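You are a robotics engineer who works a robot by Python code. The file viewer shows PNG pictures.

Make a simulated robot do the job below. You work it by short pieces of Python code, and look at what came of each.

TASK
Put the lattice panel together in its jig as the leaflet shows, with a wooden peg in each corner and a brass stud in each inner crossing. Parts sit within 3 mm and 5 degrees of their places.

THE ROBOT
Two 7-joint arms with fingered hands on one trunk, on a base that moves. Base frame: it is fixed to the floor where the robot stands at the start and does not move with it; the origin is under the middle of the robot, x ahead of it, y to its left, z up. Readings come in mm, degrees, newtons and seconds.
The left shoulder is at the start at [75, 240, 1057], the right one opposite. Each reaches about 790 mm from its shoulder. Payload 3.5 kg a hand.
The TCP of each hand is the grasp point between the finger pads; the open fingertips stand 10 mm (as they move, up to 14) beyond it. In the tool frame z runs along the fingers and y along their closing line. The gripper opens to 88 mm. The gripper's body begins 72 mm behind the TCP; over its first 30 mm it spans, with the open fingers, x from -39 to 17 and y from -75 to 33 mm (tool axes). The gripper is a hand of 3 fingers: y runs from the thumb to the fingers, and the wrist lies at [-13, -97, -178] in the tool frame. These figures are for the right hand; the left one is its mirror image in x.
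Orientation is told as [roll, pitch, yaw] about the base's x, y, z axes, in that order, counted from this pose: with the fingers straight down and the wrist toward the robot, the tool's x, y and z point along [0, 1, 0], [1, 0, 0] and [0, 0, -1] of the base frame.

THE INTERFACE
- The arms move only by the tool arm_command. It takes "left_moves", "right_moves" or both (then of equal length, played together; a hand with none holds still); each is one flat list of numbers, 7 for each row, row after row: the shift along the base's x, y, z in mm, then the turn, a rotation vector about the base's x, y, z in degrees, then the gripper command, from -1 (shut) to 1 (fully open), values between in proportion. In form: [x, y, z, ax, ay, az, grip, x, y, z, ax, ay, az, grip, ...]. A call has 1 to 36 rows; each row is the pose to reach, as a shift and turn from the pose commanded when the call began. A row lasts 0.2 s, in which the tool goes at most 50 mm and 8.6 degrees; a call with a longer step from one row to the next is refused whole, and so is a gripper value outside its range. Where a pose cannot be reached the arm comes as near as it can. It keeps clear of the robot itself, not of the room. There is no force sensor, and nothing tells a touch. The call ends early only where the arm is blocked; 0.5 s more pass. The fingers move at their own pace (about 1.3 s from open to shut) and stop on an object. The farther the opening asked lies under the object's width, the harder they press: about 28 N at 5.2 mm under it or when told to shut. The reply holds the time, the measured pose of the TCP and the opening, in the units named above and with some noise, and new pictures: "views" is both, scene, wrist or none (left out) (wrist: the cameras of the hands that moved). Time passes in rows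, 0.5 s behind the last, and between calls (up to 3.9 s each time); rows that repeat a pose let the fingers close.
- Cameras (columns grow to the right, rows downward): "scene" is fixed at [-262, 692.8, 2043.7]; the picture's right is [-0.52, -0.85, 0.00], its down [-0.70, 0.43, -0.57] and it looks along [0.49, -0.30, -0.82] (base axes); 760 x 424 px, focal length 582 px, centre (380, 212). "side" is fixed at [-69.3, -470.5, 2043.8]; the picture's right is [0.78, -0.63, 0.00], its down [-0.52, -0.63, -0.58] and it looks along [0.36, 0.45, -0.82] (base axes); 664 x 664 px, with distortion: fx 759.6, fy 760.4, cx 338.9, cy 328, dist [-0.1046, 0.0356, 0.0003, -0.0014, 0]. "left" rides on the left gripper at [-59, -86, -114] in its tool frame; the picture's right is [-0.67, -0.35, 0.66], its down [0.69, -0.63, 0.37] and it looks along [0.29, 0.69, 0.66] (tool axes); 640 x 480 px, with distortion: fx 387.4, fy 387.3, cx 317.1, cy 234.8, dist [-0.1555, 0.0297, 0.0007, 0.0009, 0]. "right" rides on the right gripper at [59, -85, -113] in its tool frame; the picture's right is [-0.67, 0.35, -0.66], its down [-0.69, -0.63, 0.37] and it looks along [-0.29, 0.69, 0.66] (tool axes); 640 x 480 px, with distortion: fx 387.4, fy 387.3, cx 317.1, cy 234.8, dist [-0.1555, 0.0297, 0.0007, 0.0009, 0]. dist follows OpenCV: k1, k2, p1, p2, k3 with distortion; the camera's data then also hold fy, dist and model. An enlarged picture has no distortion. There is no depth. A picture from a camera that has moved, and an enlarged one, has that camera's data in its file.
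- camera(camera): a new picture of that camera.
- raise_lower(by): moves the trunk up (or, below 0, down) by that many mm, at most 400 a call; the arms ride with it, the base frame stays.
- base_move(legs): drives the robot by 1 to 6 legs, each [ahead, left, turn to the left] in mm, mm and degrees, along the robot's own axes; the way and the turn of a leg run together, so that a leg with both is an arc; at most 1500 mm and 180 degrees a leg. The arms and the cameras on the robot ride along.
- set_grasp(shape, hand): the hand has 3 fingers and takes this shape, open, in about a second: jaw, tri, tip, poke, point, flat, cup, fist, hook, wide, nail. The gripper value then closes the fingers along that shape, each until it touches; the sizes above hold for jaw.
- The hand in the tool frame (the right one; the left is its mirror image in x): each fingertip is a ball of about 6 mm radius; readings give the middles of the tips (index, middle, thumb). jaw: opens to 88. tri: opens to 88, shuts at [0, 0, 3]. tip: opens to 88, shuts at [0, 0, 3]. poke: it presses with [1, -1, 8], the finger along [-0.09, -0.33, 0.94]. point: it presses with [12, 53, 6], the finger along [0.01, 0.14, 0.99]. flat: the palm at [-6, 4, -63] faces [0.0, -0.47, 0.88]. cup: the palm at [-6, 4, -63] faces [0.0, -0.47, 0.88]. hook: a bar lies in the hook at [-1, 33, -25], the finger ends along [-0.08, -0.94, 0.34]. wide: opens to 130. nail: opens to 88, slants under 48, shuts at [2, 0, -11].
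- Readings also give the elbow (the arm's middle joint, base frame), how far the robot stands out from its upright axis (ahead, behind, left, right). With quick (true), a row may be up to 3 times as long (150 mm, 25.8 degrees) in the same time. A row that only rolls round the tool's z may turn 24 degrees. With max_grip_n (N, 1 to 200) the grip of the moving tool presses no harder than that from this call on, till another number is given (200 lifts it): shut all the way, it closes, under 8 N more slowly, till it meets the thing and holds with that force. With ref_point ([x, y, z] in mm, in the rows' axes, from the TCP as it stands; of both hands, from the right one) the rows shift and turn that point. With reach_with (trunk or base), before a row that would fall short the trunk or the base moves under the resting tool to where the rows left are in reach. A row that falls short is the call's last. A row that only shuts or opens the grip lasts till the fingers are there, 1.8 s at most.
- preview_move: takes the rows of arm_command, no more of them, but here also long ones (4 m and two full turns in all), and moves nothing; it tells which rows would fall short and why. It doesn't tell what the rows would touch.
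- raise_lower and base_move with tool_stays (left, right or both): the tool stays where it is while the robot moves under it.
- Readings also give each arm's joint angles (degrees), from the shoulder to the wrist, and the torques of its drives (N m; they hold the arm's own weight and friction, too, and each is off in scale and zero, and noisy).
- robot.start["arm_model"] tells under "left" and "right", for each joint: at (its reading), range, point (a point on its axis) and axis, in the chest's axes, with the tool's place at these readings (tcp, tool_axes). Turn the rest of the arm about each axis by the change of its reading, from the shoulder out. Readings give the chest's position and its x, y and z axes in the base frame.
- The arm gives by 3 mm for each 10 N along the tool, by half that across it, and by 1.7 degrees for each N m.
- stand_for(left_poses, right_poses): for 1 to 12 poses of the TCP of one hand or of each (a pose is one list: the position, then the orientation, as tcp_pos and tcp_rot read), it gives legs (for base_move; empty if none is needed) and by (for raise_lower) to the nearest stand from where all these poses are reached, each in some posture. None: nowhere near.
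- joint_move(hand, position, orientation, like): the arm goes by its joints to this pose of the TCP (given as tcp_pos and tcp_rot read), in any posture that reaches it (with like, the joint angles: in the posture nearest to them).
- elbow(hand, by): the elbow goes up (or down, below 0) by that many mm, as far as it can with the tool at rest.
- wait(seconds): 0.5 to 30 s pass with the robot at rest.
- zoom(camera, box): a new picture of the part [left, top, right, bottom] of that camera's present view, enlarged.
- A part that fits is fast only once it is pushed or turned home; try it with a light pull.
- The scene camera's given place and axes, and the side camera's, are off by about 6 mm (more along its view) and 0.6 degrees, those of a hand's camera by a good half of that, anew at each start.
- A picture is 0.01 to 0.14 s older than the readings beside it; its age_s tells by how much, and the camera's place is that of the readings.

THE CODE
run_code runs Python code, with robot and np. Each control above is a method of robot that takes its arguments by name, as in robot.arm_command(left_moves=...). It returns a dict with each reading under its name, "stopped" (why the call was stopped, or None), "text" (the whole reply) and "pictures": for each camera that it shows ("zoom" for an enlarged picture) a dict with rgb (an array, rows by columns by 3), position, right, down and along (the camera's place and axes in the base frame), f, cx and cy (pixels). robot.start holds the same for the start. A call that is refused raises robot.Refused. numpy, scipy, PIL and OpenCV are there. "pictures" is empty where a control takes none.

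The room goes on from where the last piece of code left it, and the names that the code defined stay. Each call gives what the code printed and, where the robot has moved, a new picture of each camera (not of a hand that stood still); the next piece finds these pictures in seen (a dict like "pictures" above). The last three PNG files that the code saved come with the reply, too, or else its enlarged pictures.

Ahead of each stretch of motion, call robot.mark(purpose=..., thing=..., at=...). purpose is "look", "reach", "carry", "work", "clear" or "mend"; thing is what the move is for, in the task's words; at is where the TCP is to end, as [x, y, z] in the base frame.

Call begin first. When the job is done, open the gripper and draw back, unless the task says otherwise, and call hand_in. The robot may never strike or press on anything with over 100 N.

Request:
begin()

```text
The code runs in /workdir/runs/start0.
time: 0.0
left_tcp_pos: [337.1, 448.9, 1032.0]
left_tcp_rot: [0.0, 0.0, -0.1]
left_gripper_width: 87.7
left_shape: jaw
left_fingertips: [[-4.8, 48.8, 1.8], [8.6, 50.2, 2.7], [-0.4, -49.9, 1.7]]
left_joint angles: [-30.4, 77.5, 80.8, 126.9, 129.7, -106.6, 54.7]
left_joint torques: [-0.18, 8.23, 4.54, -1.79, -0.09, 0.1, 0.07]
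left_elbow: [10.6, 532.4, 1048.5]
right_tcp_pos: [440.8, -331.8, 1027.9]
right_tcp_rot: [0.0, 0.0, 0.0]
right_gripper_width: 87.4
right_shape: jaw
right_fingertips: [[5.1, 49.3, 1.6], [-8.7, 50.1, 3.7], [-0.4, -49.6, 0.7]]
right_joint angles: [91.1, 115.4, -54.8, 131.5, -109.5, 79.9, -155.9]
right_joint torques: [4.47, 3.5, 4.45, -2.13, -0.18, -0.26, 0.04]
right_elbow: [114.9, -517.1, 1170.9]
trunk travel left (down, up): [-145.0, 310.0]
robot x, y, heading: [0.4, 0.5, -0.0]
stands out: [505.0, 235.0, 600.0, 593.0]
chest position: [48.0, 0.3, 1060.4]
chest axes: [[0.9677, -0.0001, -0.252], [0.0, 1.0, -0.0003], [0.252, 0.0003, 0.9677]]
at 0 s; pictures: scene, right, left, side
```

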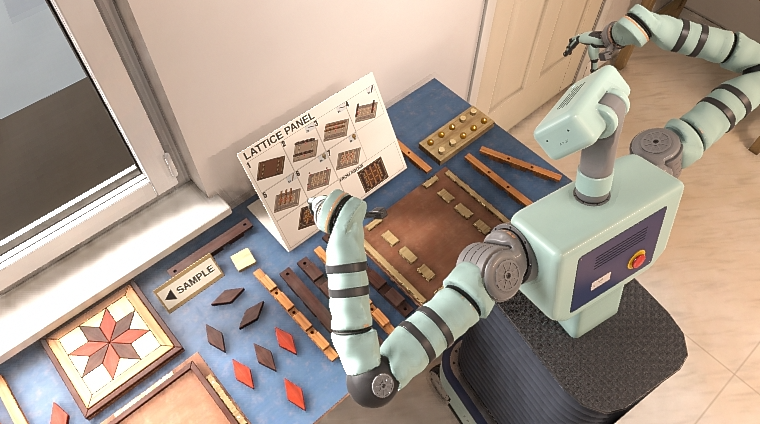

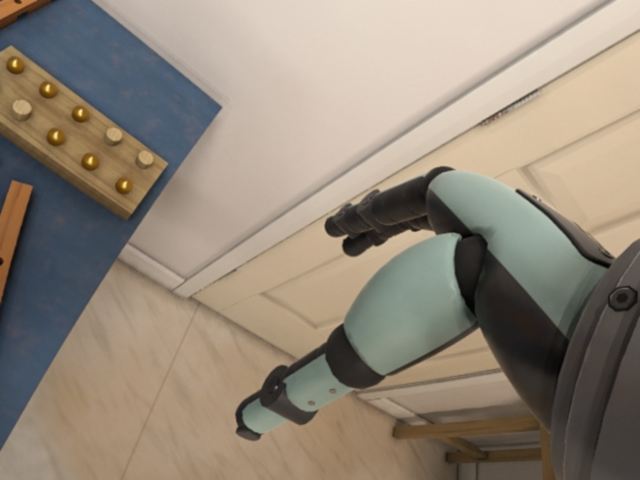

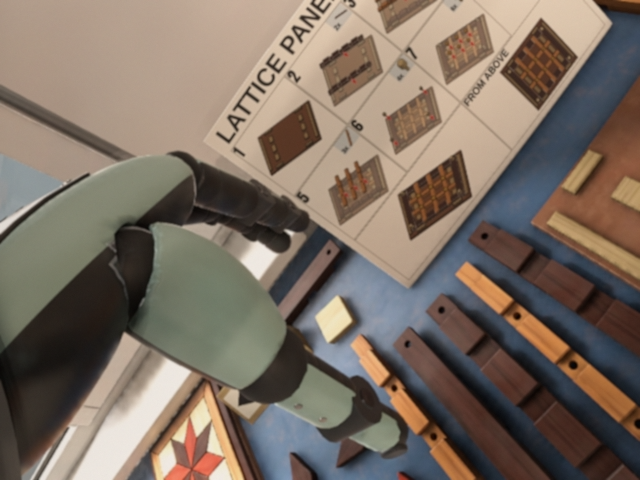

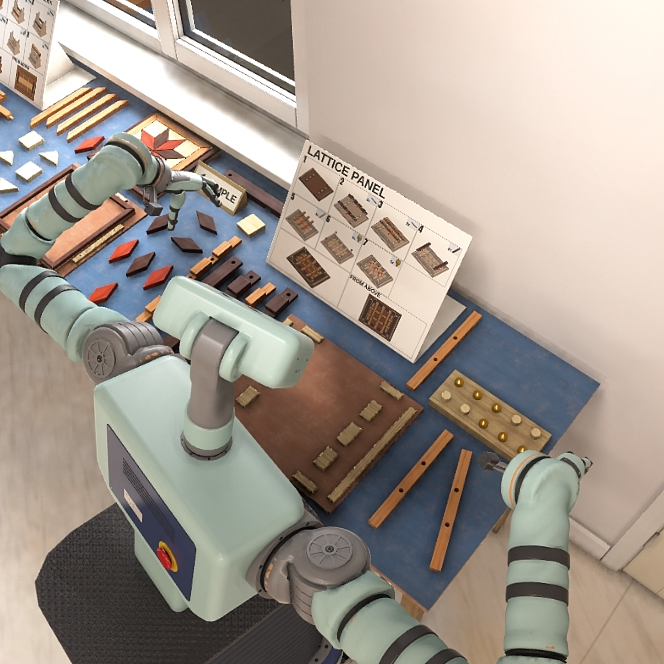

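```python
from PIL import Image
import cv2
def save(p,name):
    Image.fromarray(p['rgb']).save(name)
print(robot.start.keys())
for k,v in robot.start['pictures'].items():
    print(k,{a:b for a,b in v.items() if a!='rgb'}, v['rgb'].shape)
r=robot.zoom(camera='side',box=[260,130,480,370]); print(r['text']); save(r['pictures']['zoom'],'z1.png'); print({a:b for a,b in r['pictures']['zoom'].items() if a!='rgb'},r['pictures']['zoom']['rgb'].shape)
r=robot.zoom(camera='scene',box=[230,65,410,255]); save(r['pictures']['zoom'],'z2.png')
r=robot.zoom(camera='left',box=[200,0,620,290]); save(r['pictures']['zoom'],'z3.png')
```

```text
dict_keys(['stopped', 'text', 'time', 'left_tcp_pos', 'left_tcp_rot', 'left_gripper_width', 'left_shape', 'left_fingertips', 'left_joint angles', 'left_joint torques', 'left_elbow', 'right_tcp_pos', 'right_tcp_rot', 'right_gripper_width', 'right_shape', 'right_fingertips', 'right_joint angles', 'right_joint torques', 'right_elbow', 'trunk travel left (down, up)', 'robot x, y, heading', 'stands out', 'chest position', 'chest axes', 'pictures', 'arm_model'])
scene {'position': array([-262. ,  692.8, 2043.7]), 'right': array([-0.5214, -0.8533,  0.    ]), 'down': array([-0.7018,  0.4288, -0.5689]), 'along': array([ 0.4855, -0.2966, -0.8224]), 'f': 582.5, 'cx': 380.0, 'cy': 212.0, 'age_s': 0.095} (424, 760, 3)
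right {'position': array([ 356.8, -271.3, 1142.3]), 'right': array([ 0.3485, -0.6698,  0.6557]), 'down': array([-0.6306, -0.6851, -0.3647]), 'along': array([ 0.6935, -0.2864, -0.6612]), 'f': 387.4, 'cx': 317.1, 'cy': 234.8, 'fy': 387.3, 'dist': array([-0.1555,  0.0297,  0.0007,  0.0009,  0.    ]), 'model': 'radial', 'age_s': 0.092} (480, 640, 3)
left {'position': array([ 251. ,  388.5, 1145.4]), 'right': array([-0.3482, -0.6702, -0.6555]), 'down': array([-0.6294,  0.6853, -0.3664]), 'along': array([ 0.6947,  0.285 , -0.6604]), 'f': 387.4, 'cx': 317.1, 'cy': 234.8, 'fy': 387.3, 'dist': array([-0.1555,  0.0297,  0.0007,  0.0009,  0.    ]), 'model': 'radial', 'age_s': 0.092} (480, 640, 3)
side {'position': array([ -69.3, -470.5, 2043.8]), 'right': array([ 0.7755, -0.6313,  0.    ]), 'down': array([-0.5153, -0.633 , -0.5777]), 'along': array([ 0.3647,  0.448 , -0.8163]), 'f': 759.6, 'cx': 338.9, 'cy': 328.0, 'fy': 760.4, 'dist': array([-0.1046,  0.0356,  0.0003, -0.0014,  0.    ]), 'model': 'radial', 'age_s': 0.122} (664, 664, 3)
2.74 times; it has an f, cx and cy of its own
{'position': array([ -69.3, -470.5, 2043.8]), 'right': array([ 0.7755, -0.6313,  0.    ]), 'down': array([-0.5153, -0.633 , -0.5777]), 'along': array([ 0.3647,  0.448 , -0.8163]), 'f': 2082.3, 'cx': 245.1, 'cy': 548.3, 'age_s': 0.122} (664, 664, 3)
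at 0 s; pictures: z1.png, z2.png, z3.png
```

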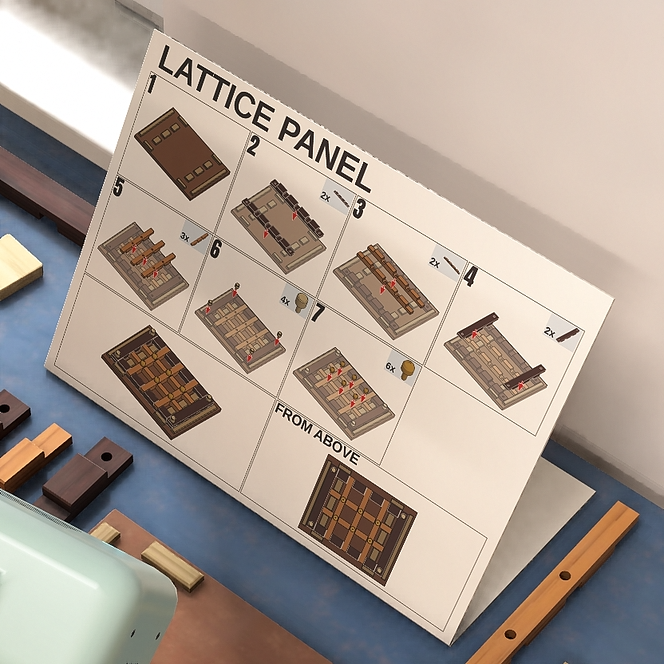

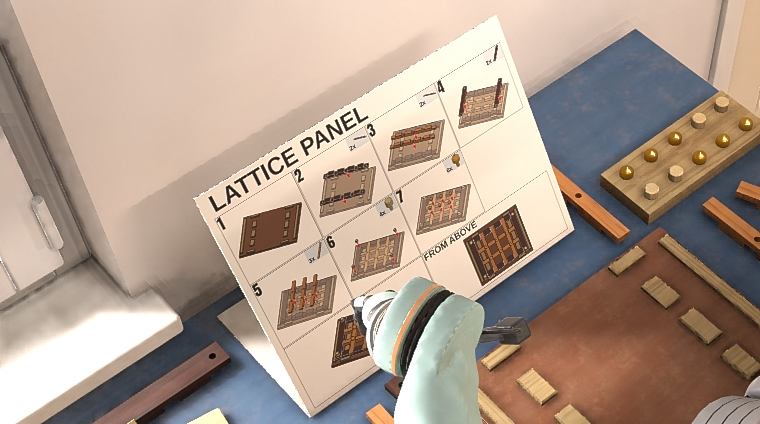

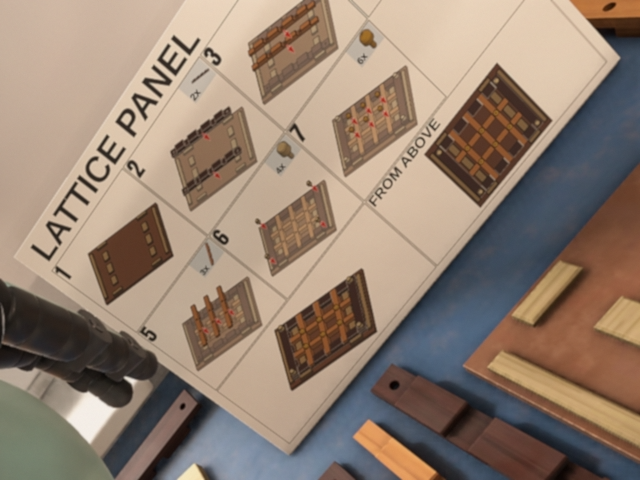

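```python
r=robot.zoom(camera='side',box=[275,155,385,265]); save(r['pictures']['zoom'],'z1.png')
r=robot.zoom(camera='side',box=[355,190,465,300]); save(r['pictures']['zoom'],'z2.png')
r=robot.zoom(camera='side',box=[280,235,410,350]); save(r['pictures']['zoom'],'z3.png')
```

```text
at 0 s; pictures: z1.png, z2.png, z3.png
```

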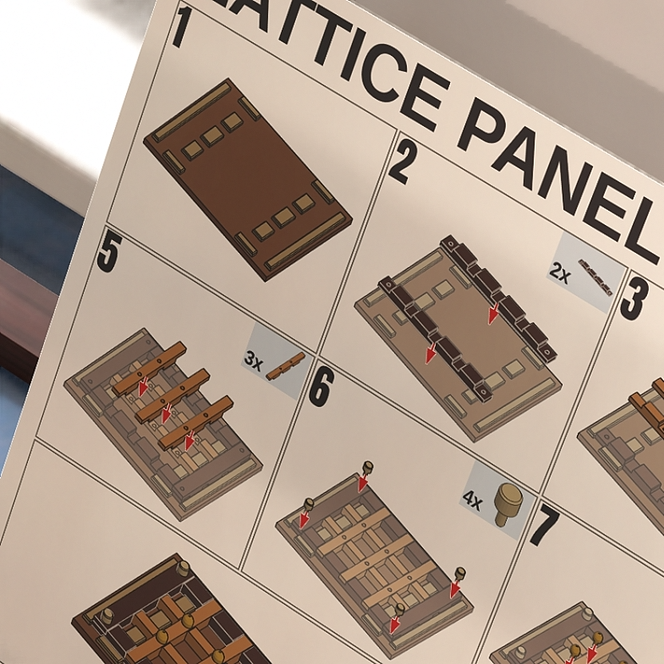

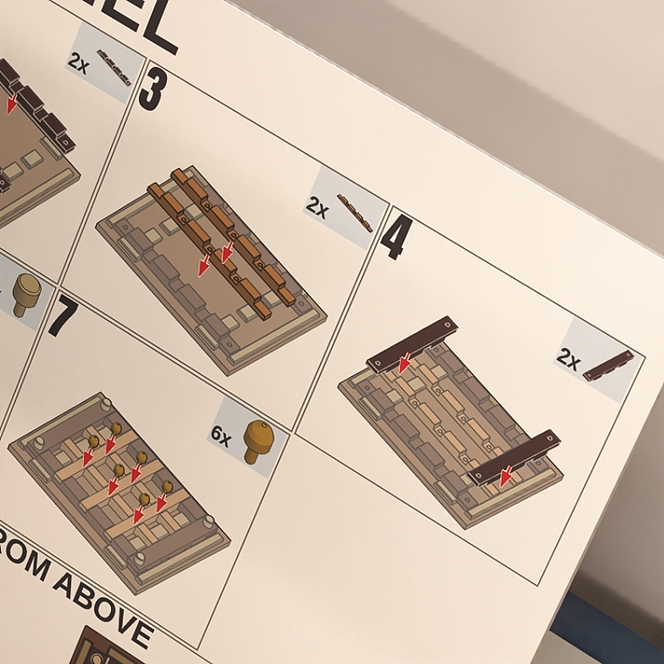

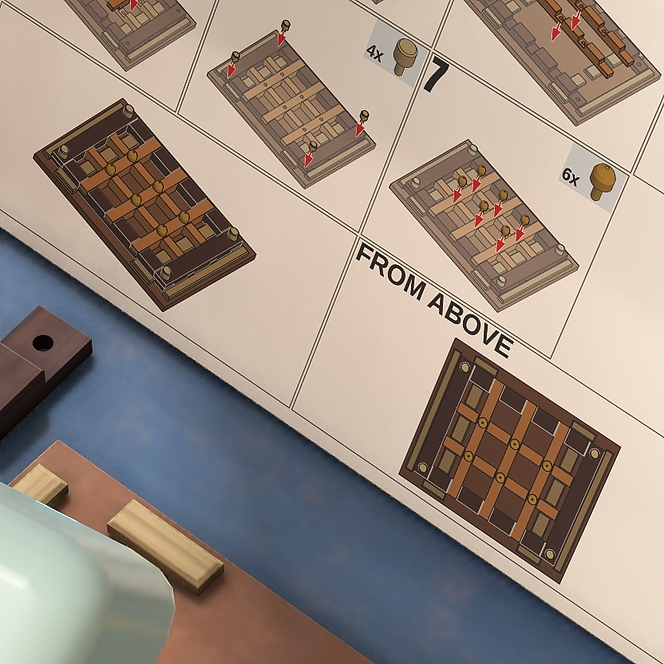

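```python
r=robot.zoom(camera='scene',box=[240,220,440,380]); save(r['pictures']['zoom'],'z1.png')
r=robot.zoom(camera='side',box=[130,200,330,400]); save(r['pictures']['zoom'],'z2.png')
r=robot.zoom(camera='side',box=[270,300,570,600]); save(r['pictures']['zoom'],'z3.png')
```

```text
at 0 s; pictures: z1.png, z2.png, z3.png
```

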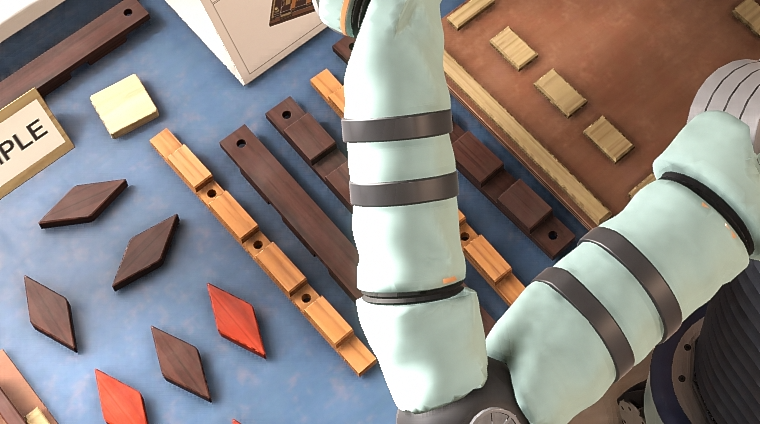

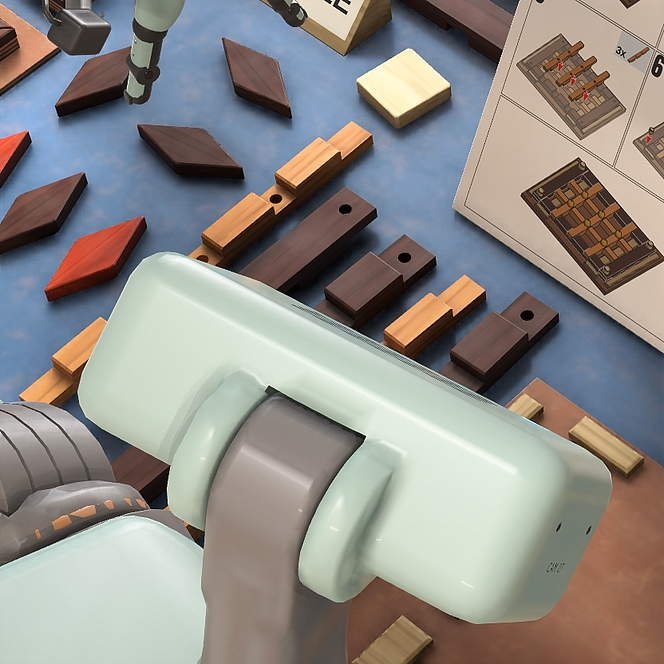

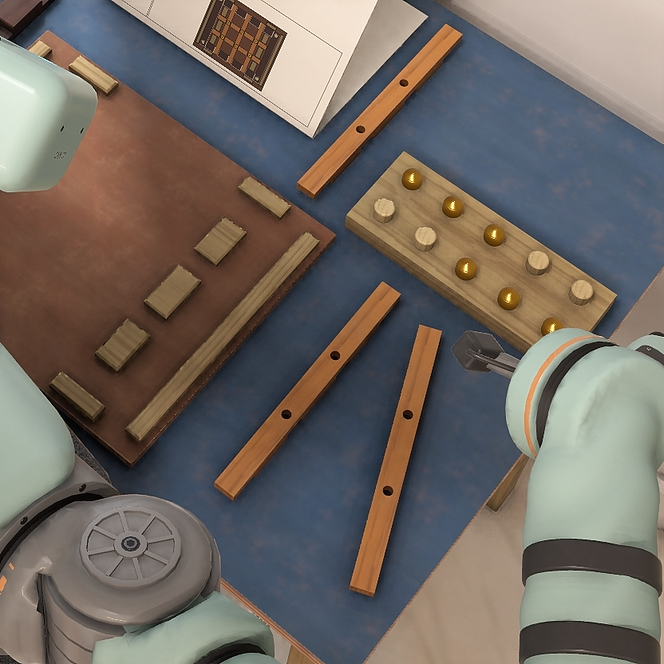

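```python
r=robot.zoom(camera='scene',box=[340,90,580,320]); save(r['pictures']['zoom'],'z1.png')
r=robot.zoom(camera='scene',box=[140,190,340,340]); save(r['pictures']['zoom'],'z2.png')
r=robot.zoom(camera='left',box=[300,180,640,480]); save(r['pictures']['zoom'],'z3.png')
```

```text
at 0 s; pictures: z1.png, z2.png, z3.png
```

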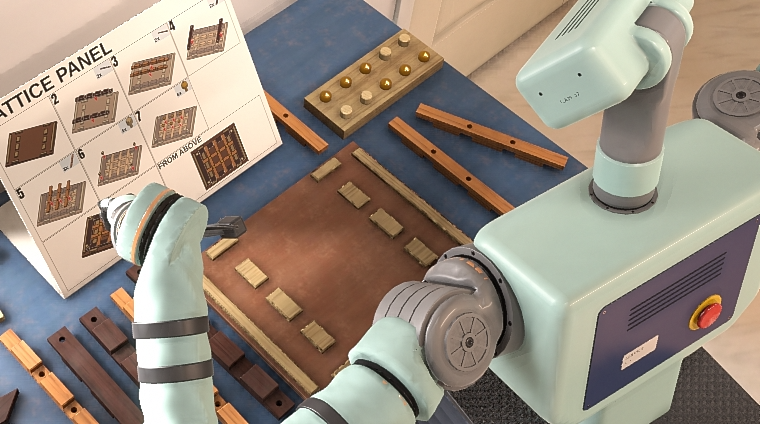

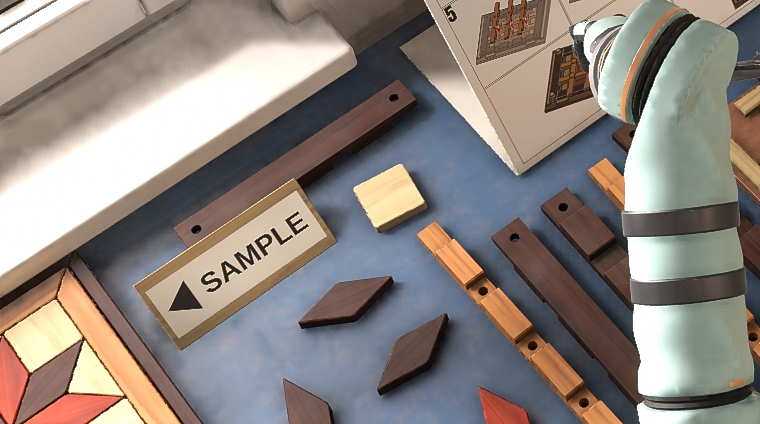

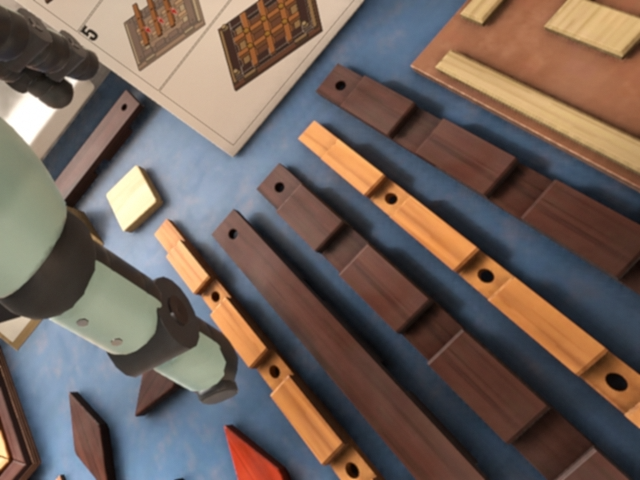

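```python
import numpy as np, cv2, pickle
from scipy.spatial.transform import Rotation as Rot
from scipy.optimize import least_squares
np.set_printoptions(precision=2,suppress=True,linewidth=150)
def camR(p):
    R=np.array([p['right'],p['down'],p['along']],float)
    U,_,Vt=np.linalg.svd(R); return U@Vt
def Kd(p):
    K=np.array([[p['f'],0,p['cx']],[0,p.get('fy',p['f']),p['cy']],[0,0,1.]])
    return K,np.array(p.get('dist',np.zeros(5)),float)
def proj(p,X):
    X=np.asarray(X,float); sh=X.shape[:-1]; X=X.reshape(-1,3)
    c=(X-p['position'])@camR(p).T
    x=c[:,0]/c[:,2]; y=c[:,1]/c[:,2]
    K,d=Kd(p); r2=x*x+y*y
    f=1+d[0]*r2+d[1]*r2*r2+d[4]*r2**3
    xd=x*f+2*d[2]*x*y+d[3]*(r2+2*x*x); yd=y*f+d[2]*(r2+2*y*y)+2*d[3]*x*y
    uv=np.stack([K[0,0]*xd+K[0,2],K[1,1]*yd+K[1,2]],-1)
    uv[(c[:,2]<=1)|(r2>2.5)]=-1e4
    return uv.reshape(sh+(2,))
def ray(p,uv):
    K,d=Kd(p)
    n=cv2.undistortPointsIter(np.array(uv,float).reshape(-1,1,2),K,d,None,None,(cv2.TERM_CRITERIA_COUNT|cv2.TERM_CRITERIA_EPS,50,1e-9)).reshape(-1,2)
    v=np.c_[n,np.ones(len(n))]@camR(p)
    return v/np.linalg.norm(v,axis=1,keepdims=True)
def onz(p,uv,z):
    v=ray(p,uv); t=(z-p['position'][2])/v[:,2]
    return (p['position']+v*t[:,None]).squeeze()
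def tri(obs):
    A=np.zeros((3,3));b=np.zeros(3)
    for p,uv in obs:
        v=ray(p,uv)[0]; M=np.eye(3)-np.outer(v,v); A+=M; b+=M@p['position']
    X=np.linalg.solve(A,b)
    return X,[float(np.linalg.norm(np.cross(X-p['position'],ray(p,uv)[0])).round(1)) for p,uv in obs]
P0=robot.start['pictures']
Z={}
def zoom(cam,box,name=None):
    p=robot.zoom(camera=cam,box=list(box))['pictures']['zoom']
    if name: save(p,name)
    return p
Z['sideA']=zoom('side',[270,300,570,600])
Z['sideB']=zoom('side',[130,200,330,400])
Z['sceneA']=zoom('scene',[340,90,580,320])
Z['sceneB']=zoom('scene',[140,190,340,340])
Z['sceneC']=zoom('scene',[240,220,440,380])
Z['leftA']=zoom('left',[300,180,640,480])
print('jig corner far right',tri([(Z['sideA'],(335,235)),(Z['sceneA'],(354,141))]))
print('jig corner far left',tri([(Z['sideB'],(535,377)),(Z['leftA'],(411,66))]))
print('hole dark1',tri([(Z['sideB'],(526,316)),(Z['leftA'],(340,85))]))
print('hole dark2',tri([(Z['sideB'],(403,258)),(Z['leftA'],(280,187)),(Z['sceneC'],(286,114))]))
print('hole dark3',tri([(Z['sideB'],(344,210)),(Z['leftA'],(232,234)),(Z['sceneC'],(240,143))]))
print('hole light',tri([(Z['sideB'],(275,199)),(Z['leftA'],(215,296)),(Z['sceneC'],(211,194))]))
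print('hole cross',tri([(Z['sideA'],(334,355)),(Z['sceneA'],(432,150))]))
print('hole cross',tri([(Z['sideA'],(407,415)),(Z['sceneA'],(470,127))]))
print('peg',tri([(Z['sideA'],(384,207)),(Z['sceneA'],(346,110)),(P0['right'],(20,108))]))
print('peg',tri([(Z['sideA'],(581,290)),(Z['sceneA'],(404,36)),(P0['right'],(145,157))]))
print('table corner',tri([(P0['side'],(599,383)),(P0['scene'],(436,79)),(P0['right'],(222,107))]))
print(robot.start['arm_model'])
```

```text
jig corner far right (array([523.23, -12.01, 757.12]), [9.3, 9.3])
jig corner far left (array([455.53, 338.49, 740.53]), [2.0, 2.0])
hole dark1 (array([482.89, 384.01, 737.86]), [1.3, 1.3])
hole dark2 (array([451.1 , 472.35, 749.1 ]), [5.8, 8.9, 14.4])
hole dark3 (array([440.93, 524.95, 758.5 ]), [6.2, 8.3, 14.0])
hole light (array([413.39, 569.56, 748.92]), [5.7, 7.6, 13.0])
hole cross (array([441.38, -99.1 , 764.47]), [10.4, 10.4])
hole cross (array([ 449.65, -177.47,  763.73]), [8.4, 8.4])
peg (array([587.74, -41.49, 740.64]), [28.3, 12.8, 25.2])
peg (array([ 642.66, -196.46,  773.35]), [8.8, 16.1, 9.2])
table corner (array([ 843.18, -198.62,  737.68]), [7.4, 13.7, 10.8])
{'left': {'at': [-30.44, 77.48, 80.84, 126.93, 129.74, -106.65, 54.7], 'range': [[-66.0, 170.0], [-23.0, 147.0], [-147.0, 147.0], [2.0, 144.0], [-164.0, 164.0], [-164.0, 164.0], [-172.0, 172.0]], 'point': [[37.5, 172.7, 0.8], [27.4, 239.3, 3.4], [4.7, 325.6, -10.3], [-31.7, 535.0, -19.9], [27.9, 529.2, 55.1], [145.7, 459.9, 193.3], [188.9, 459.9, 159.2]], 'axis': [[0.0007, -0.9553, -0.2958], [0.8631, 0.1499, -0.4822], [0.2508, -0.9561, 0.1517], [0.7824, 0.108, -0.6133], [-0.6064, 0.3566, -0.7107], [-0.831, -0.4993, -0.2454], [-0.7848, -0.0002, 0.6197]], 'slides': [False, False, False, False, False, False, False], 'tcp': [284.6, 447.3, 45.8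], 'tool_axes': [[0.0008, 1.0, 0.0013], [0.9673, -0.0012, 0.2538], [0.2538, 0.0011, -0.9673]]}, 'right': {'at': [91.07, 115.36, -54.76, 131.46, -109.49, 79.91, -155.88], 'range': [[-66.0, 170.0], [-23.0, 147.0], [-147.0, 147.0], [2.0, 144.0], [-164.0, 164.0], [-164.0, 164.0], [-172.0, 172.0]], 'point': [[37.5, -173.3, 0.7], [57.4, -234.7, 20.1], [44.5, -320.2, 46.3], [37.4, -517.9, 124.6], [112.8, -475.5, 166.1], [247.1, -344.3, 216.5], [290.3, -344.3, 182.3]], 'axis': [[-0.0006, -0.9554, 0.2952], [0.0207, -0.2952, -0.9552], [-0.1427, -0.9465, 0.2894], [-0.5878, 0.3163, 0.7446], [0.6912, 0.6746, 0.2591], [0.1724, 0.7905, -0.5877], [0.7842, 0.0004, -0.6205]], 'slides': [False, False, False, False, False, False, False], 'tcp': [385.8, -331.6, 68.9], 'tool_axes': [[-0.0004, 1.0, 0.0002], [0.9675, 0.0003, 0.2529], [0.2529, 0.0003, -0.9675]]}}
at 0 s; pictures: 017_zoom.png, 018_zoom.png, 019_zoom.png
```

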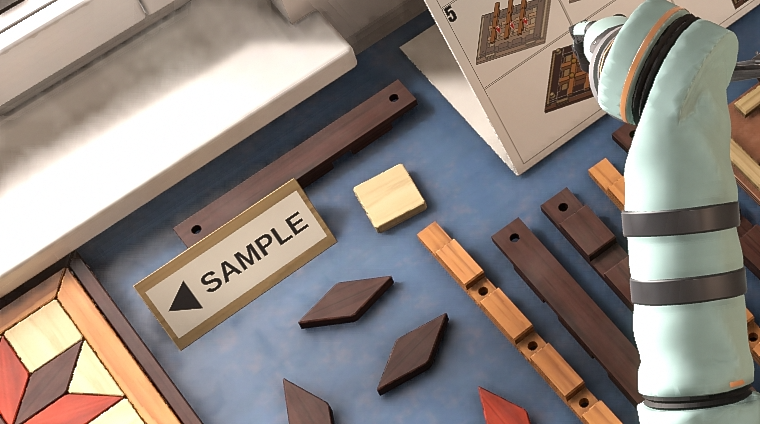

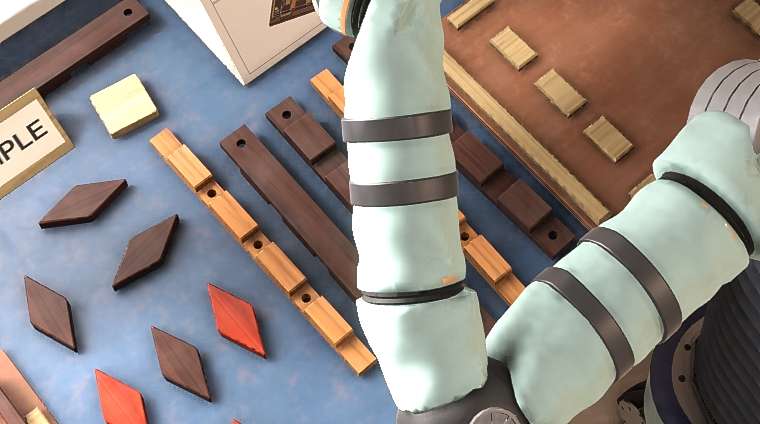

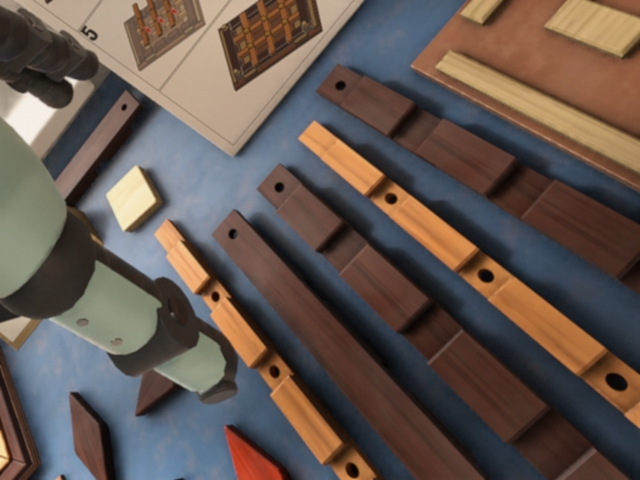

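```python
def ortho(p,xr,yr,z,s=1.0):
    # image: up = +x, left = +y ; s px per mm
    H=int(round((xr[1]-xr[0])*s)); W=int(round((yr[1]-yr[0])*s))
    xs=xr[1]-(np.arange(H)+.5)/s; ys=yr[1]-(np.arange(W)+.5)/s
    X=np.stack(np.broadcast_arrays(xs[:,None],ys[None,:],np.full((1,1),float(z))),-1)
    uv=proj(p,X).astype(np.float32)
    im=cv2.remap(p['rgb'],uv[...,0]-OFF,uv[...,1]-OFF,cv2.INTER_CUBIC,borderValue=(0,0,0))
    h,w=p['rgb'].shape[:2]
    m=(uv[...,0]>1)&(uv[...,0]<w-2)&(uv[...,1]>1)&(uv[...,1]<h-2)
    return im,m
OFF=0.0
def grid(im,xr,yr,s,step=50,col=(255,255,255),alpha=0.35):
    im=np.ascontiguousarray(im); o=im.copy()
    for x in np.arange(np.ceil(xr[0]/step)*step,xr[1],step):
        r=int(round((xr[1]-x)*s)); cv2.line(o,(0,r),(im.shape[1],r),col,1)
    for y in np.arange(np.ceil(yr[0]/step)*step,yr[1],step):
        c=int(round((yr[1]-y)*s)); cv2.line(o,(c,0),(c,im.shape[0]),col,1)
    im=cv2.addWeighted(o,alpha,im,1-alpha,0)
    for x in np.arange(np.ceil(xr[0]/step)*step,xr[1],step):
        r=int(round((xr[1]-x)*s)); cv2.putText(im,'%d'%x,(2,r-2),0,0.4,(255,255,0),1,cv2.LINE_AA)
    for y in np.arange(np.ceil(yr[0]/step)*step,yr[1],step):
        c=int(round((yr[1]-y)*s)); cv2.putText(im,'%d'%y,(c+2,12),0,0.4,(255,255,0),1,cv2.LINE_AA)
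    return im
def mosaic(ps,xr,yr,z,s=1.0):
    out=None
    for p in ps:
        im,m=ortho(p,xr,yr,z,s)
        if out is None: out=np.zeros_like(im)
        out[m]=im[m]
    return out
def tiles(cam,box,w,h):
    ps=[]
    for y in np.arange(box[1],box[3],h*0.9):
        for x in np.arange(box[0],box[2],w*0.9):
            H,W=P0[cam]['rgb'].shape[:2]
            x0=int(min(x,W-w)); y0=int(min(y,H-h))
            ps.append(zoom(cam,[x0,y0,x0+w,y0+h]))
    return ps
Tscene=tiles('scene',[130,70,590,400],190,106)
Tside=tiles('side',[110,130,610,620],166,166)
xr=(130,870);yr=(-330,850)
Image.fromarray(grid(mosaic([P0['scene']]+Tscene,xr,yr,745,1.2),xr,yr,1.2)).save('a.png')
Image.fromarray(grid(mosaic([P0['side']]+Tside,xr,yr,745,1.2),xr,yr,1.2)).save('b.png')
Image.fromarray(grid(mosaic([P0['left'],P0['right']],xr,yr,745,1.2),xr,yr,1.2)).save('c.png')
```

```text
at 0 s; pictures: a.png, b.png, c.png
```

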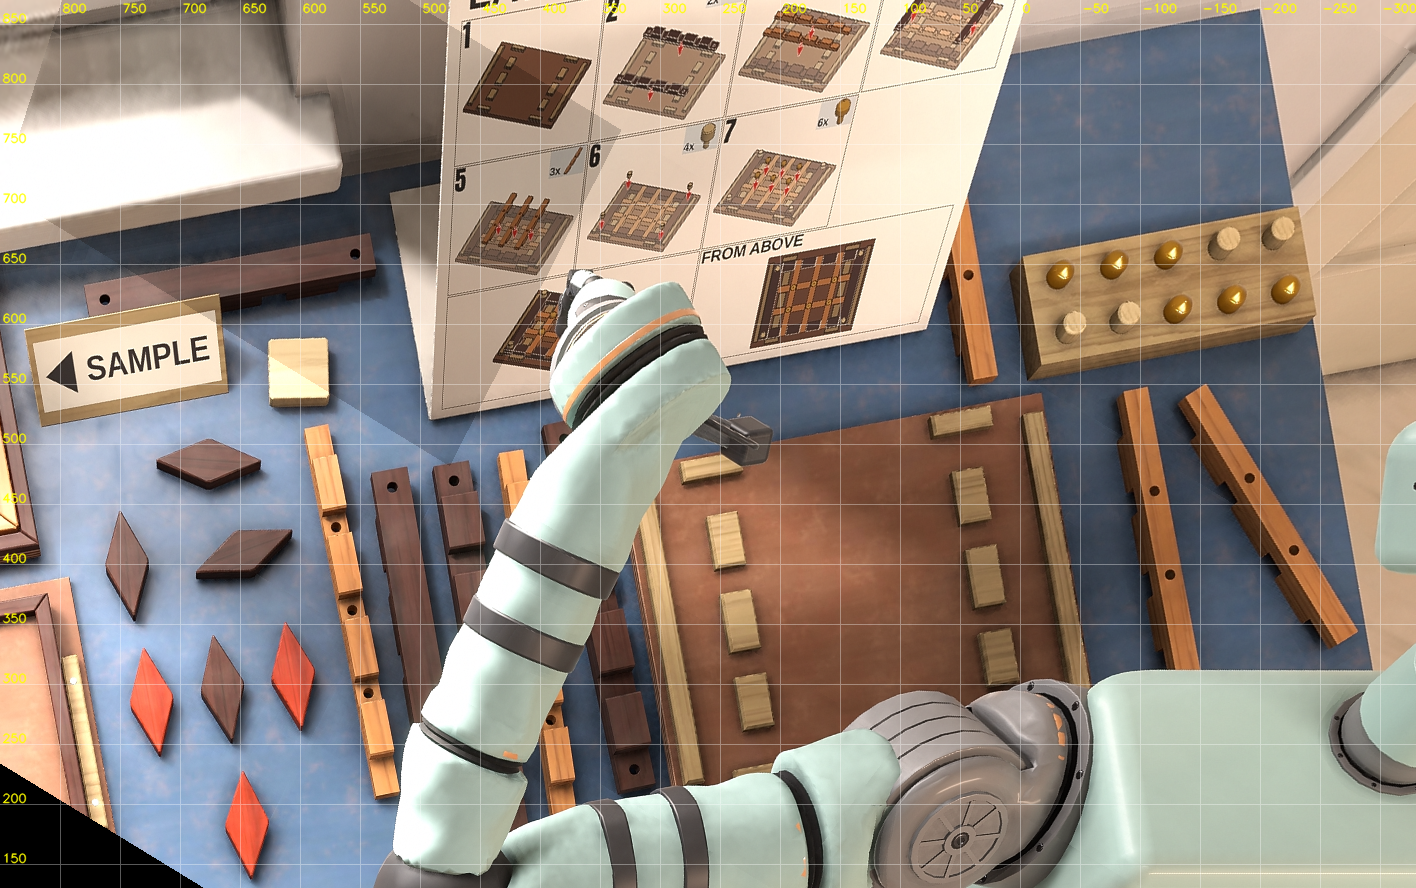

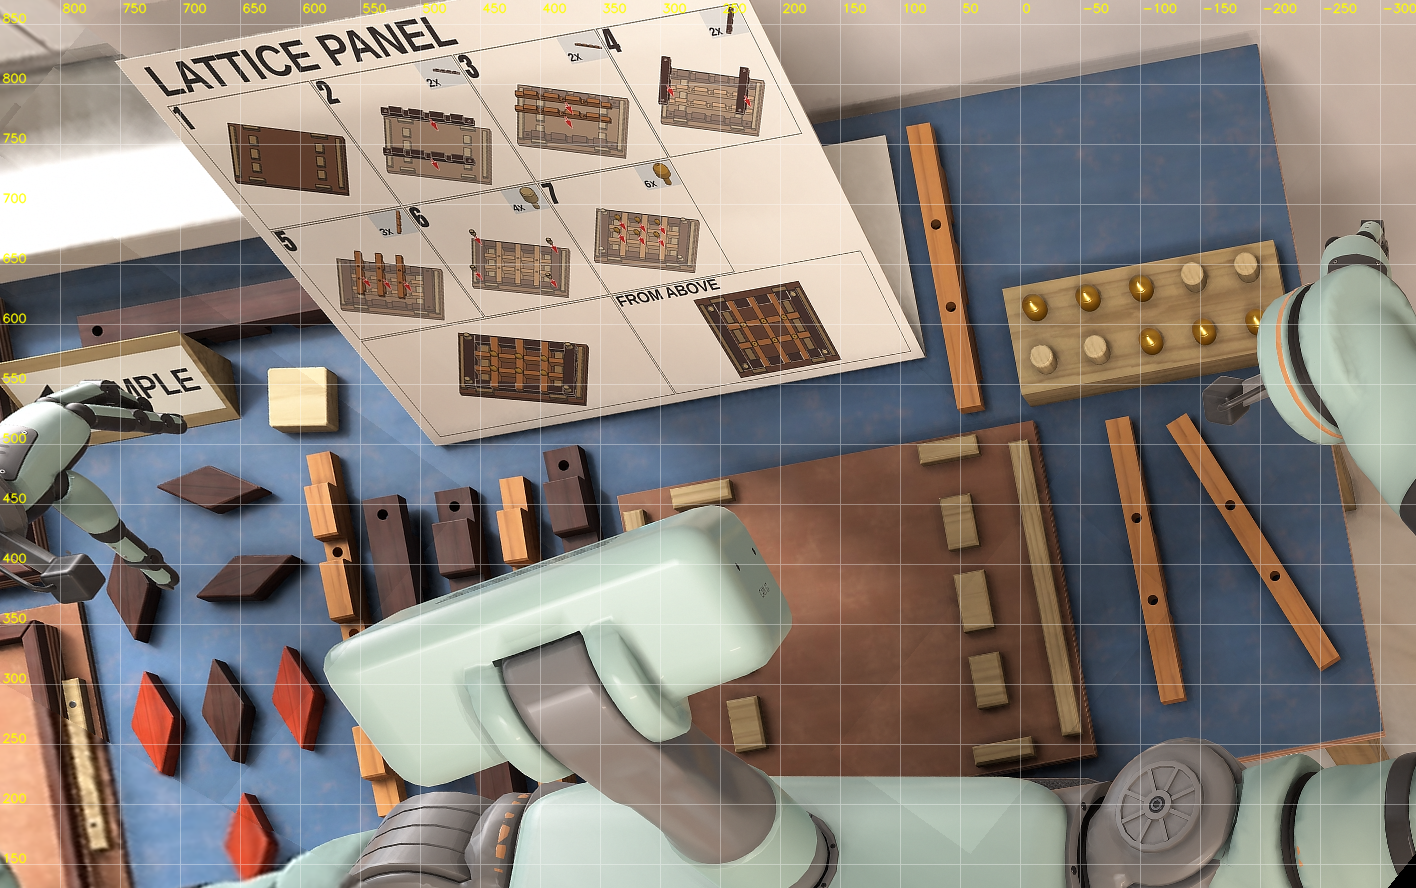

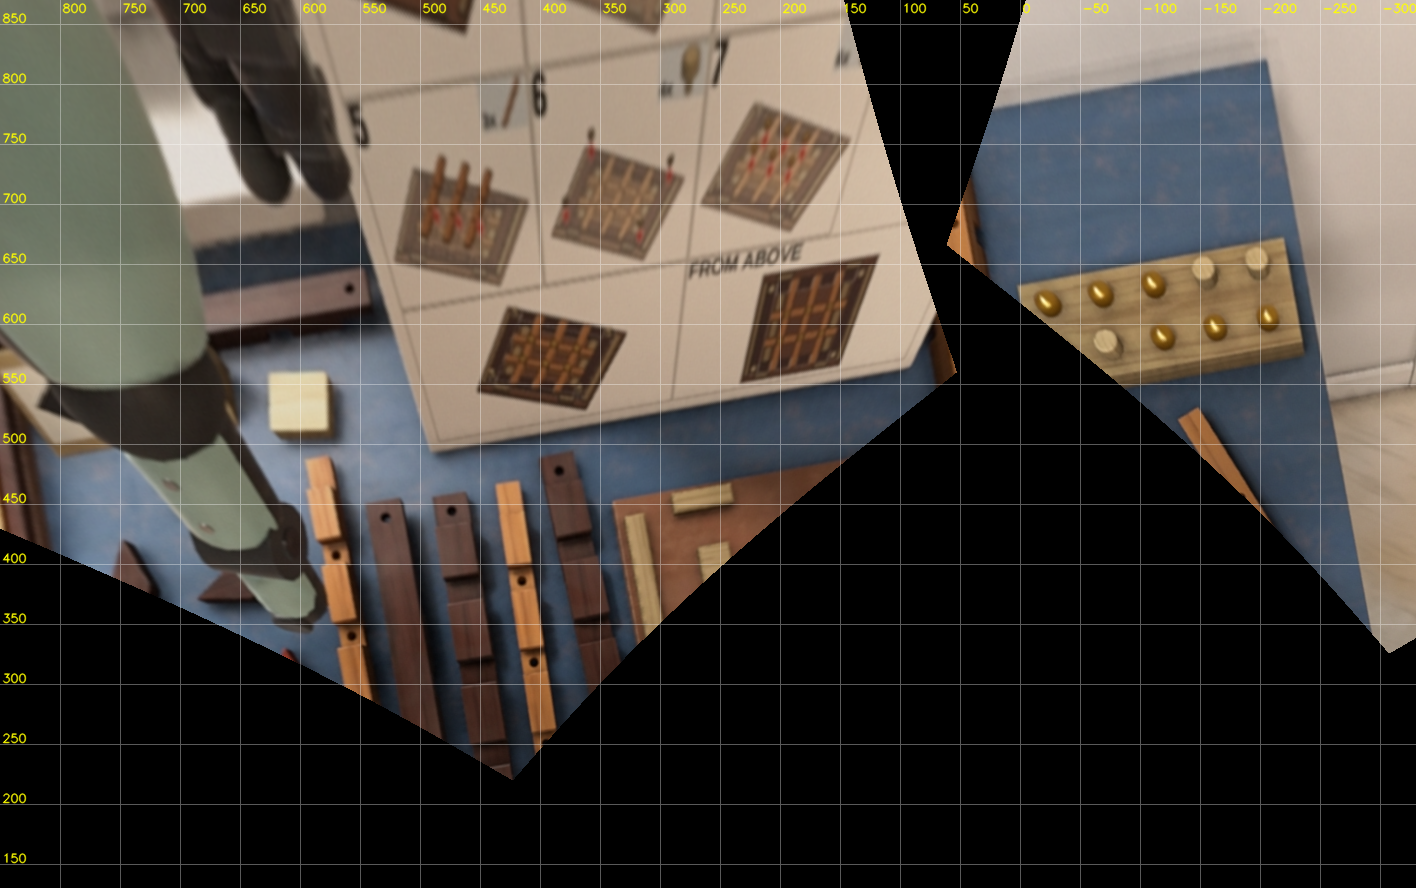

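```python
Z['handL']=zoom('side',[125,130,236,241],'a.png')
Z['pegs']=zoom('side',[425,360,536,471],'b.png')
Z['jigR']=zoom('side',[315,370,426,481],'c.png')
```

```text
at 0 s; pictures: a.png, b.png, c.png
```

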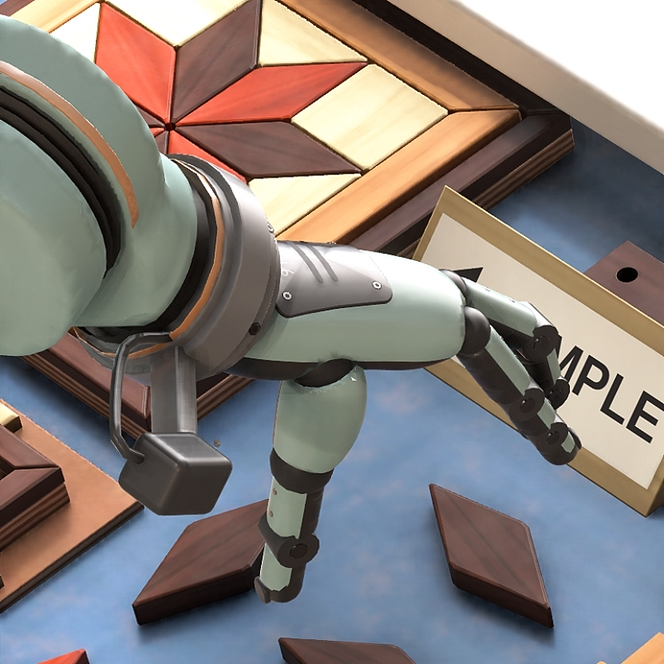

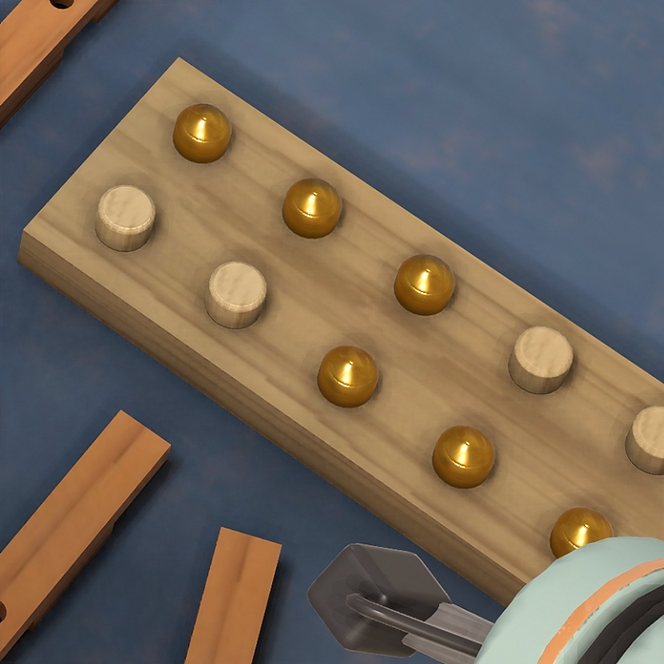

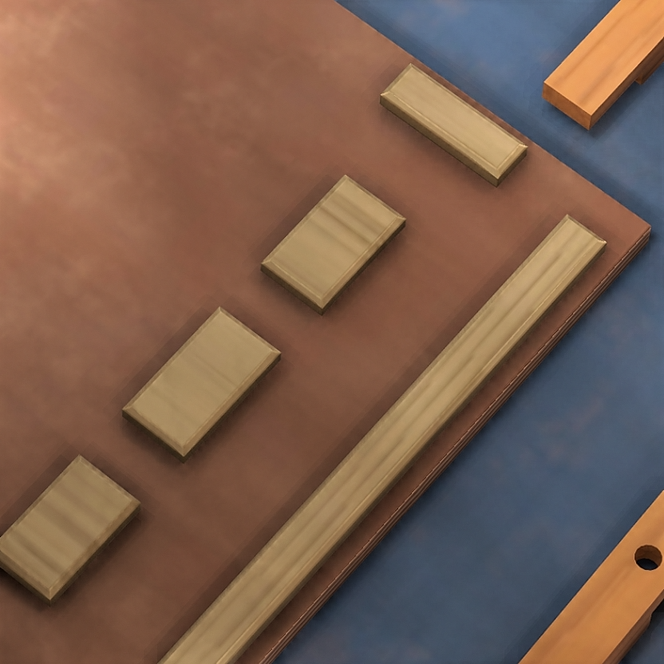

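```python
Z['far']=zoom('side',[190,130,301,241],'a.png')
Z['above']=zoom('side',[345,280,415,350],'b.png')
Z['handR']=zoom('scene',[540,0,680,80],'c.png')
```

```text
at 0 s; pictures: a.png, b.png, c.png
```

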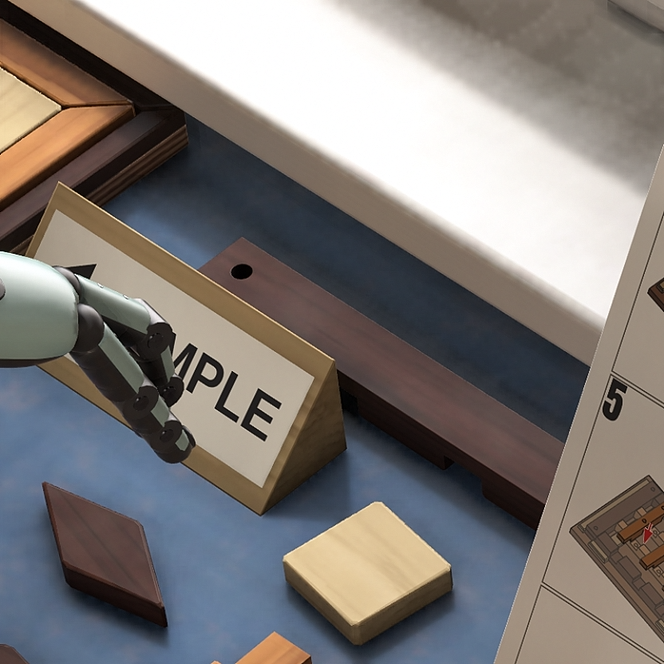

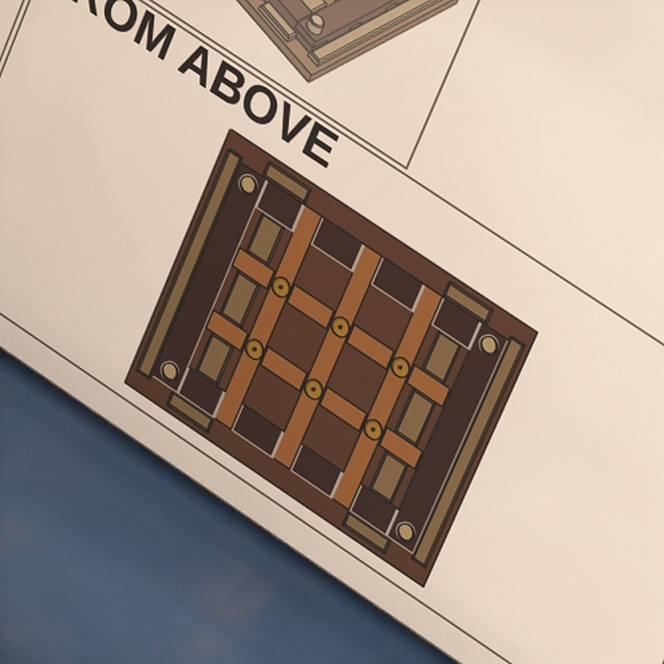

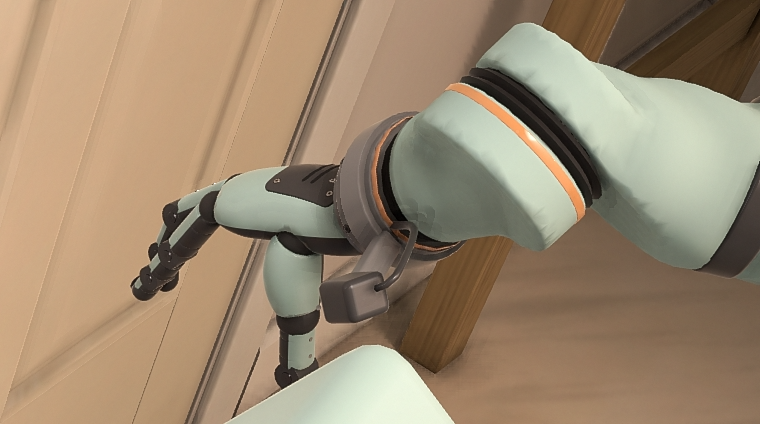

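```python
r=robot.camera(camera='left'); print(r.keys()); print(r['text'])
L=[]
for i in range(8):
    r=robot.camera(camera='left'); p=r['pictures']['left']; L.append(np.r_[p['position'],p['along']*57.3,p['right']*57.3])
L=np.array(L); print(L); print(L.std(0))
zoom('left',[220,140,420,290],'a.png'); zoom('left',[300,340,460,460],'b.png'); zoom('left',[440,180,640,330],'c.png')
```

```text
dict_keys(['stopped', 'text', 'taken', 'pictures'])
taken
[[ 251.    388.5  1145.4    39.81   16.33  -37.84  -19.95  -38.4   -37.56]
 [ 251.    388.5  1145.4    39.81   16.33  -37.84  -19.95  -38.4   -37.56]
 [ 251.    388.5  1145.4    39.81   16.33  -37.84  -19.95  -38.4   -37.56]
 [ 251.    388.5  1145.4    39.81   16.33  -37.84  -19.95  -38.4   -37.56]
 [ 251.    388.5  1145.4    39.81   16.33  -37.84  -19.95  -38.4   -37.56]
 [ 251.    388.5  1145.4    39.81   16.33  -37.84  -19.95  -38.4   -37.56]
 [ 251.    388.5  1145.4    39.81   16.33  -37.84  -19.95  -38.4   -37.56]
 [ 251.    388.5  1145.4    39.81   16.33  -37.84  -19.95  -38.4   -37.56]]
[0. 0. 0. 0. 0. 0. 0. 0. 0.]
at 0 s; pictures: a.png, b.png, c.png
```

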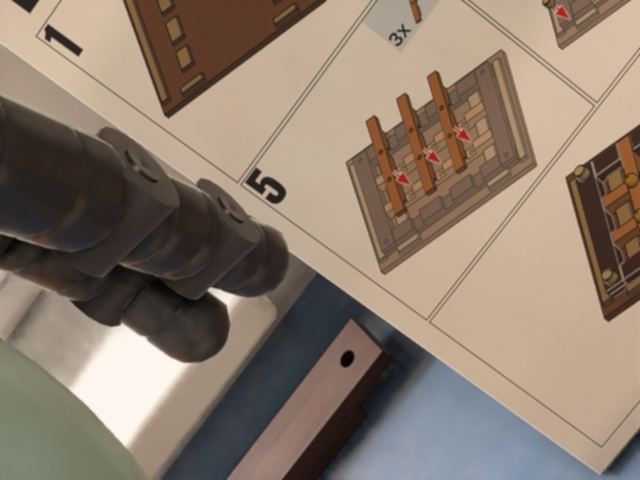

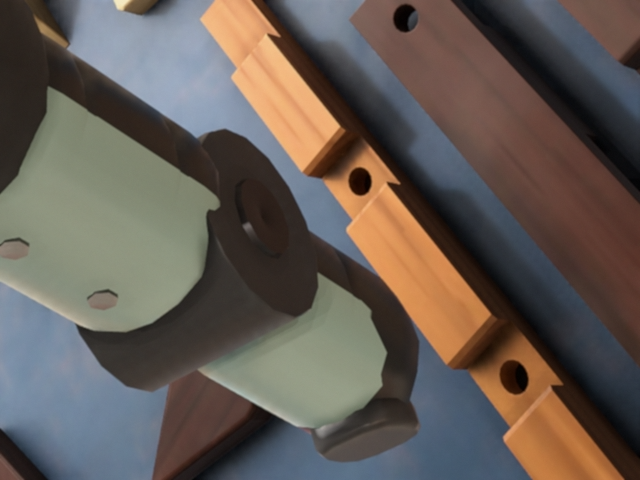

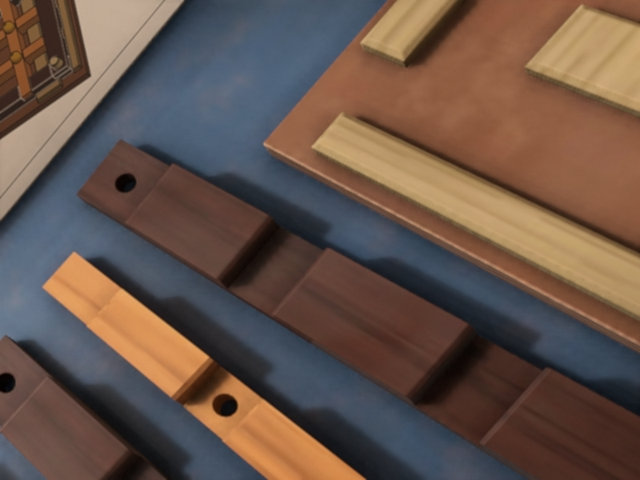

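```python
import time
t=time.time(); a=zoom('left',[440,180,640,330]); print(time.time()-t, {k:v for k,v in a.items() if k!='rgb'})
b=zoom('left',[480,220,587,300]); print({k:v for k,v in b.items() if k!='rgb'})
c=P0['left']
# test pixel convention: warp b into a and c into a
def warp(src,dst,off):
    H,W=dst['rgb'].shape[:2]
    uu,vv=np.meshgrid(np.arange(W)+off,np.arange(H)+off)
    x=(uu-dst['cx'])/dst['f']; y=(vv-dst['cy'])/dst['f']
    X=np.stack([x,y,np.ones_like(x)],-1)@camR(dst)*300+dst['position']
    uv=proj(src,X).astype(np.float32)-off
    return cv2.remap(src['rgb'],uv[...,0],uv[...,1],cv2.INTER_CUBIC)
for off in (0,.5):
    for nm,s in (('a',a),('c',c)):
        w=warp(s,b,off)
        g1=cv2.GaussianBlur(w[...,0].astype(np.float32),(0,0),4); g2=cv2.GaussianBlur(b['rgb'][...,0].astype(np.float32),(0,0),4)
        M=np.eye(2,3,dtype=np.float32)
        cc,M=cv2.findTransformECC(g1[30:-30,30:-30],g2[30:-30,30:-30],M,cv2.MOTION_TRANSLATION)
        print(off,nm,cc,M[:,2])
```

```text
0.8251142501831055 {'position': array([ 251. ,  388.5, 1145.4]), 'right': array([-0.35, -0.67, -0.66]), 'down': array([-0.63,  0.69, -0.37]), 'along': array([ 0.69,  0.28, -0.66]), 'f': 1023.0, 'cx': -329.8, 'cy': 179.5, 'age_s': 0.092}
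{'position': array([ 251. ,  388.5, 1145.4]), 'right': array([-0.35, -0.67, -0.66]), 'down': array([-0.63,  0.69, -0.37]), 'along': array([ 0.69,  0.28, -0.66]), 'f': 1962.8, 'cx': -848.7, 'cy': 101.3, 'age_s': 0.092}
0 a 0.9950214753703656 [-0.33  0.41]
0 c 0.9854091080048528 [0.47 2.43]
0.5 a 0.9975346087386444 [-0.78 -0.05]
0.5 c 0.984859350093451 [-1.74  0.32]
at 0 s; pictures: 066_zoom.png, 067_zoom.png
```

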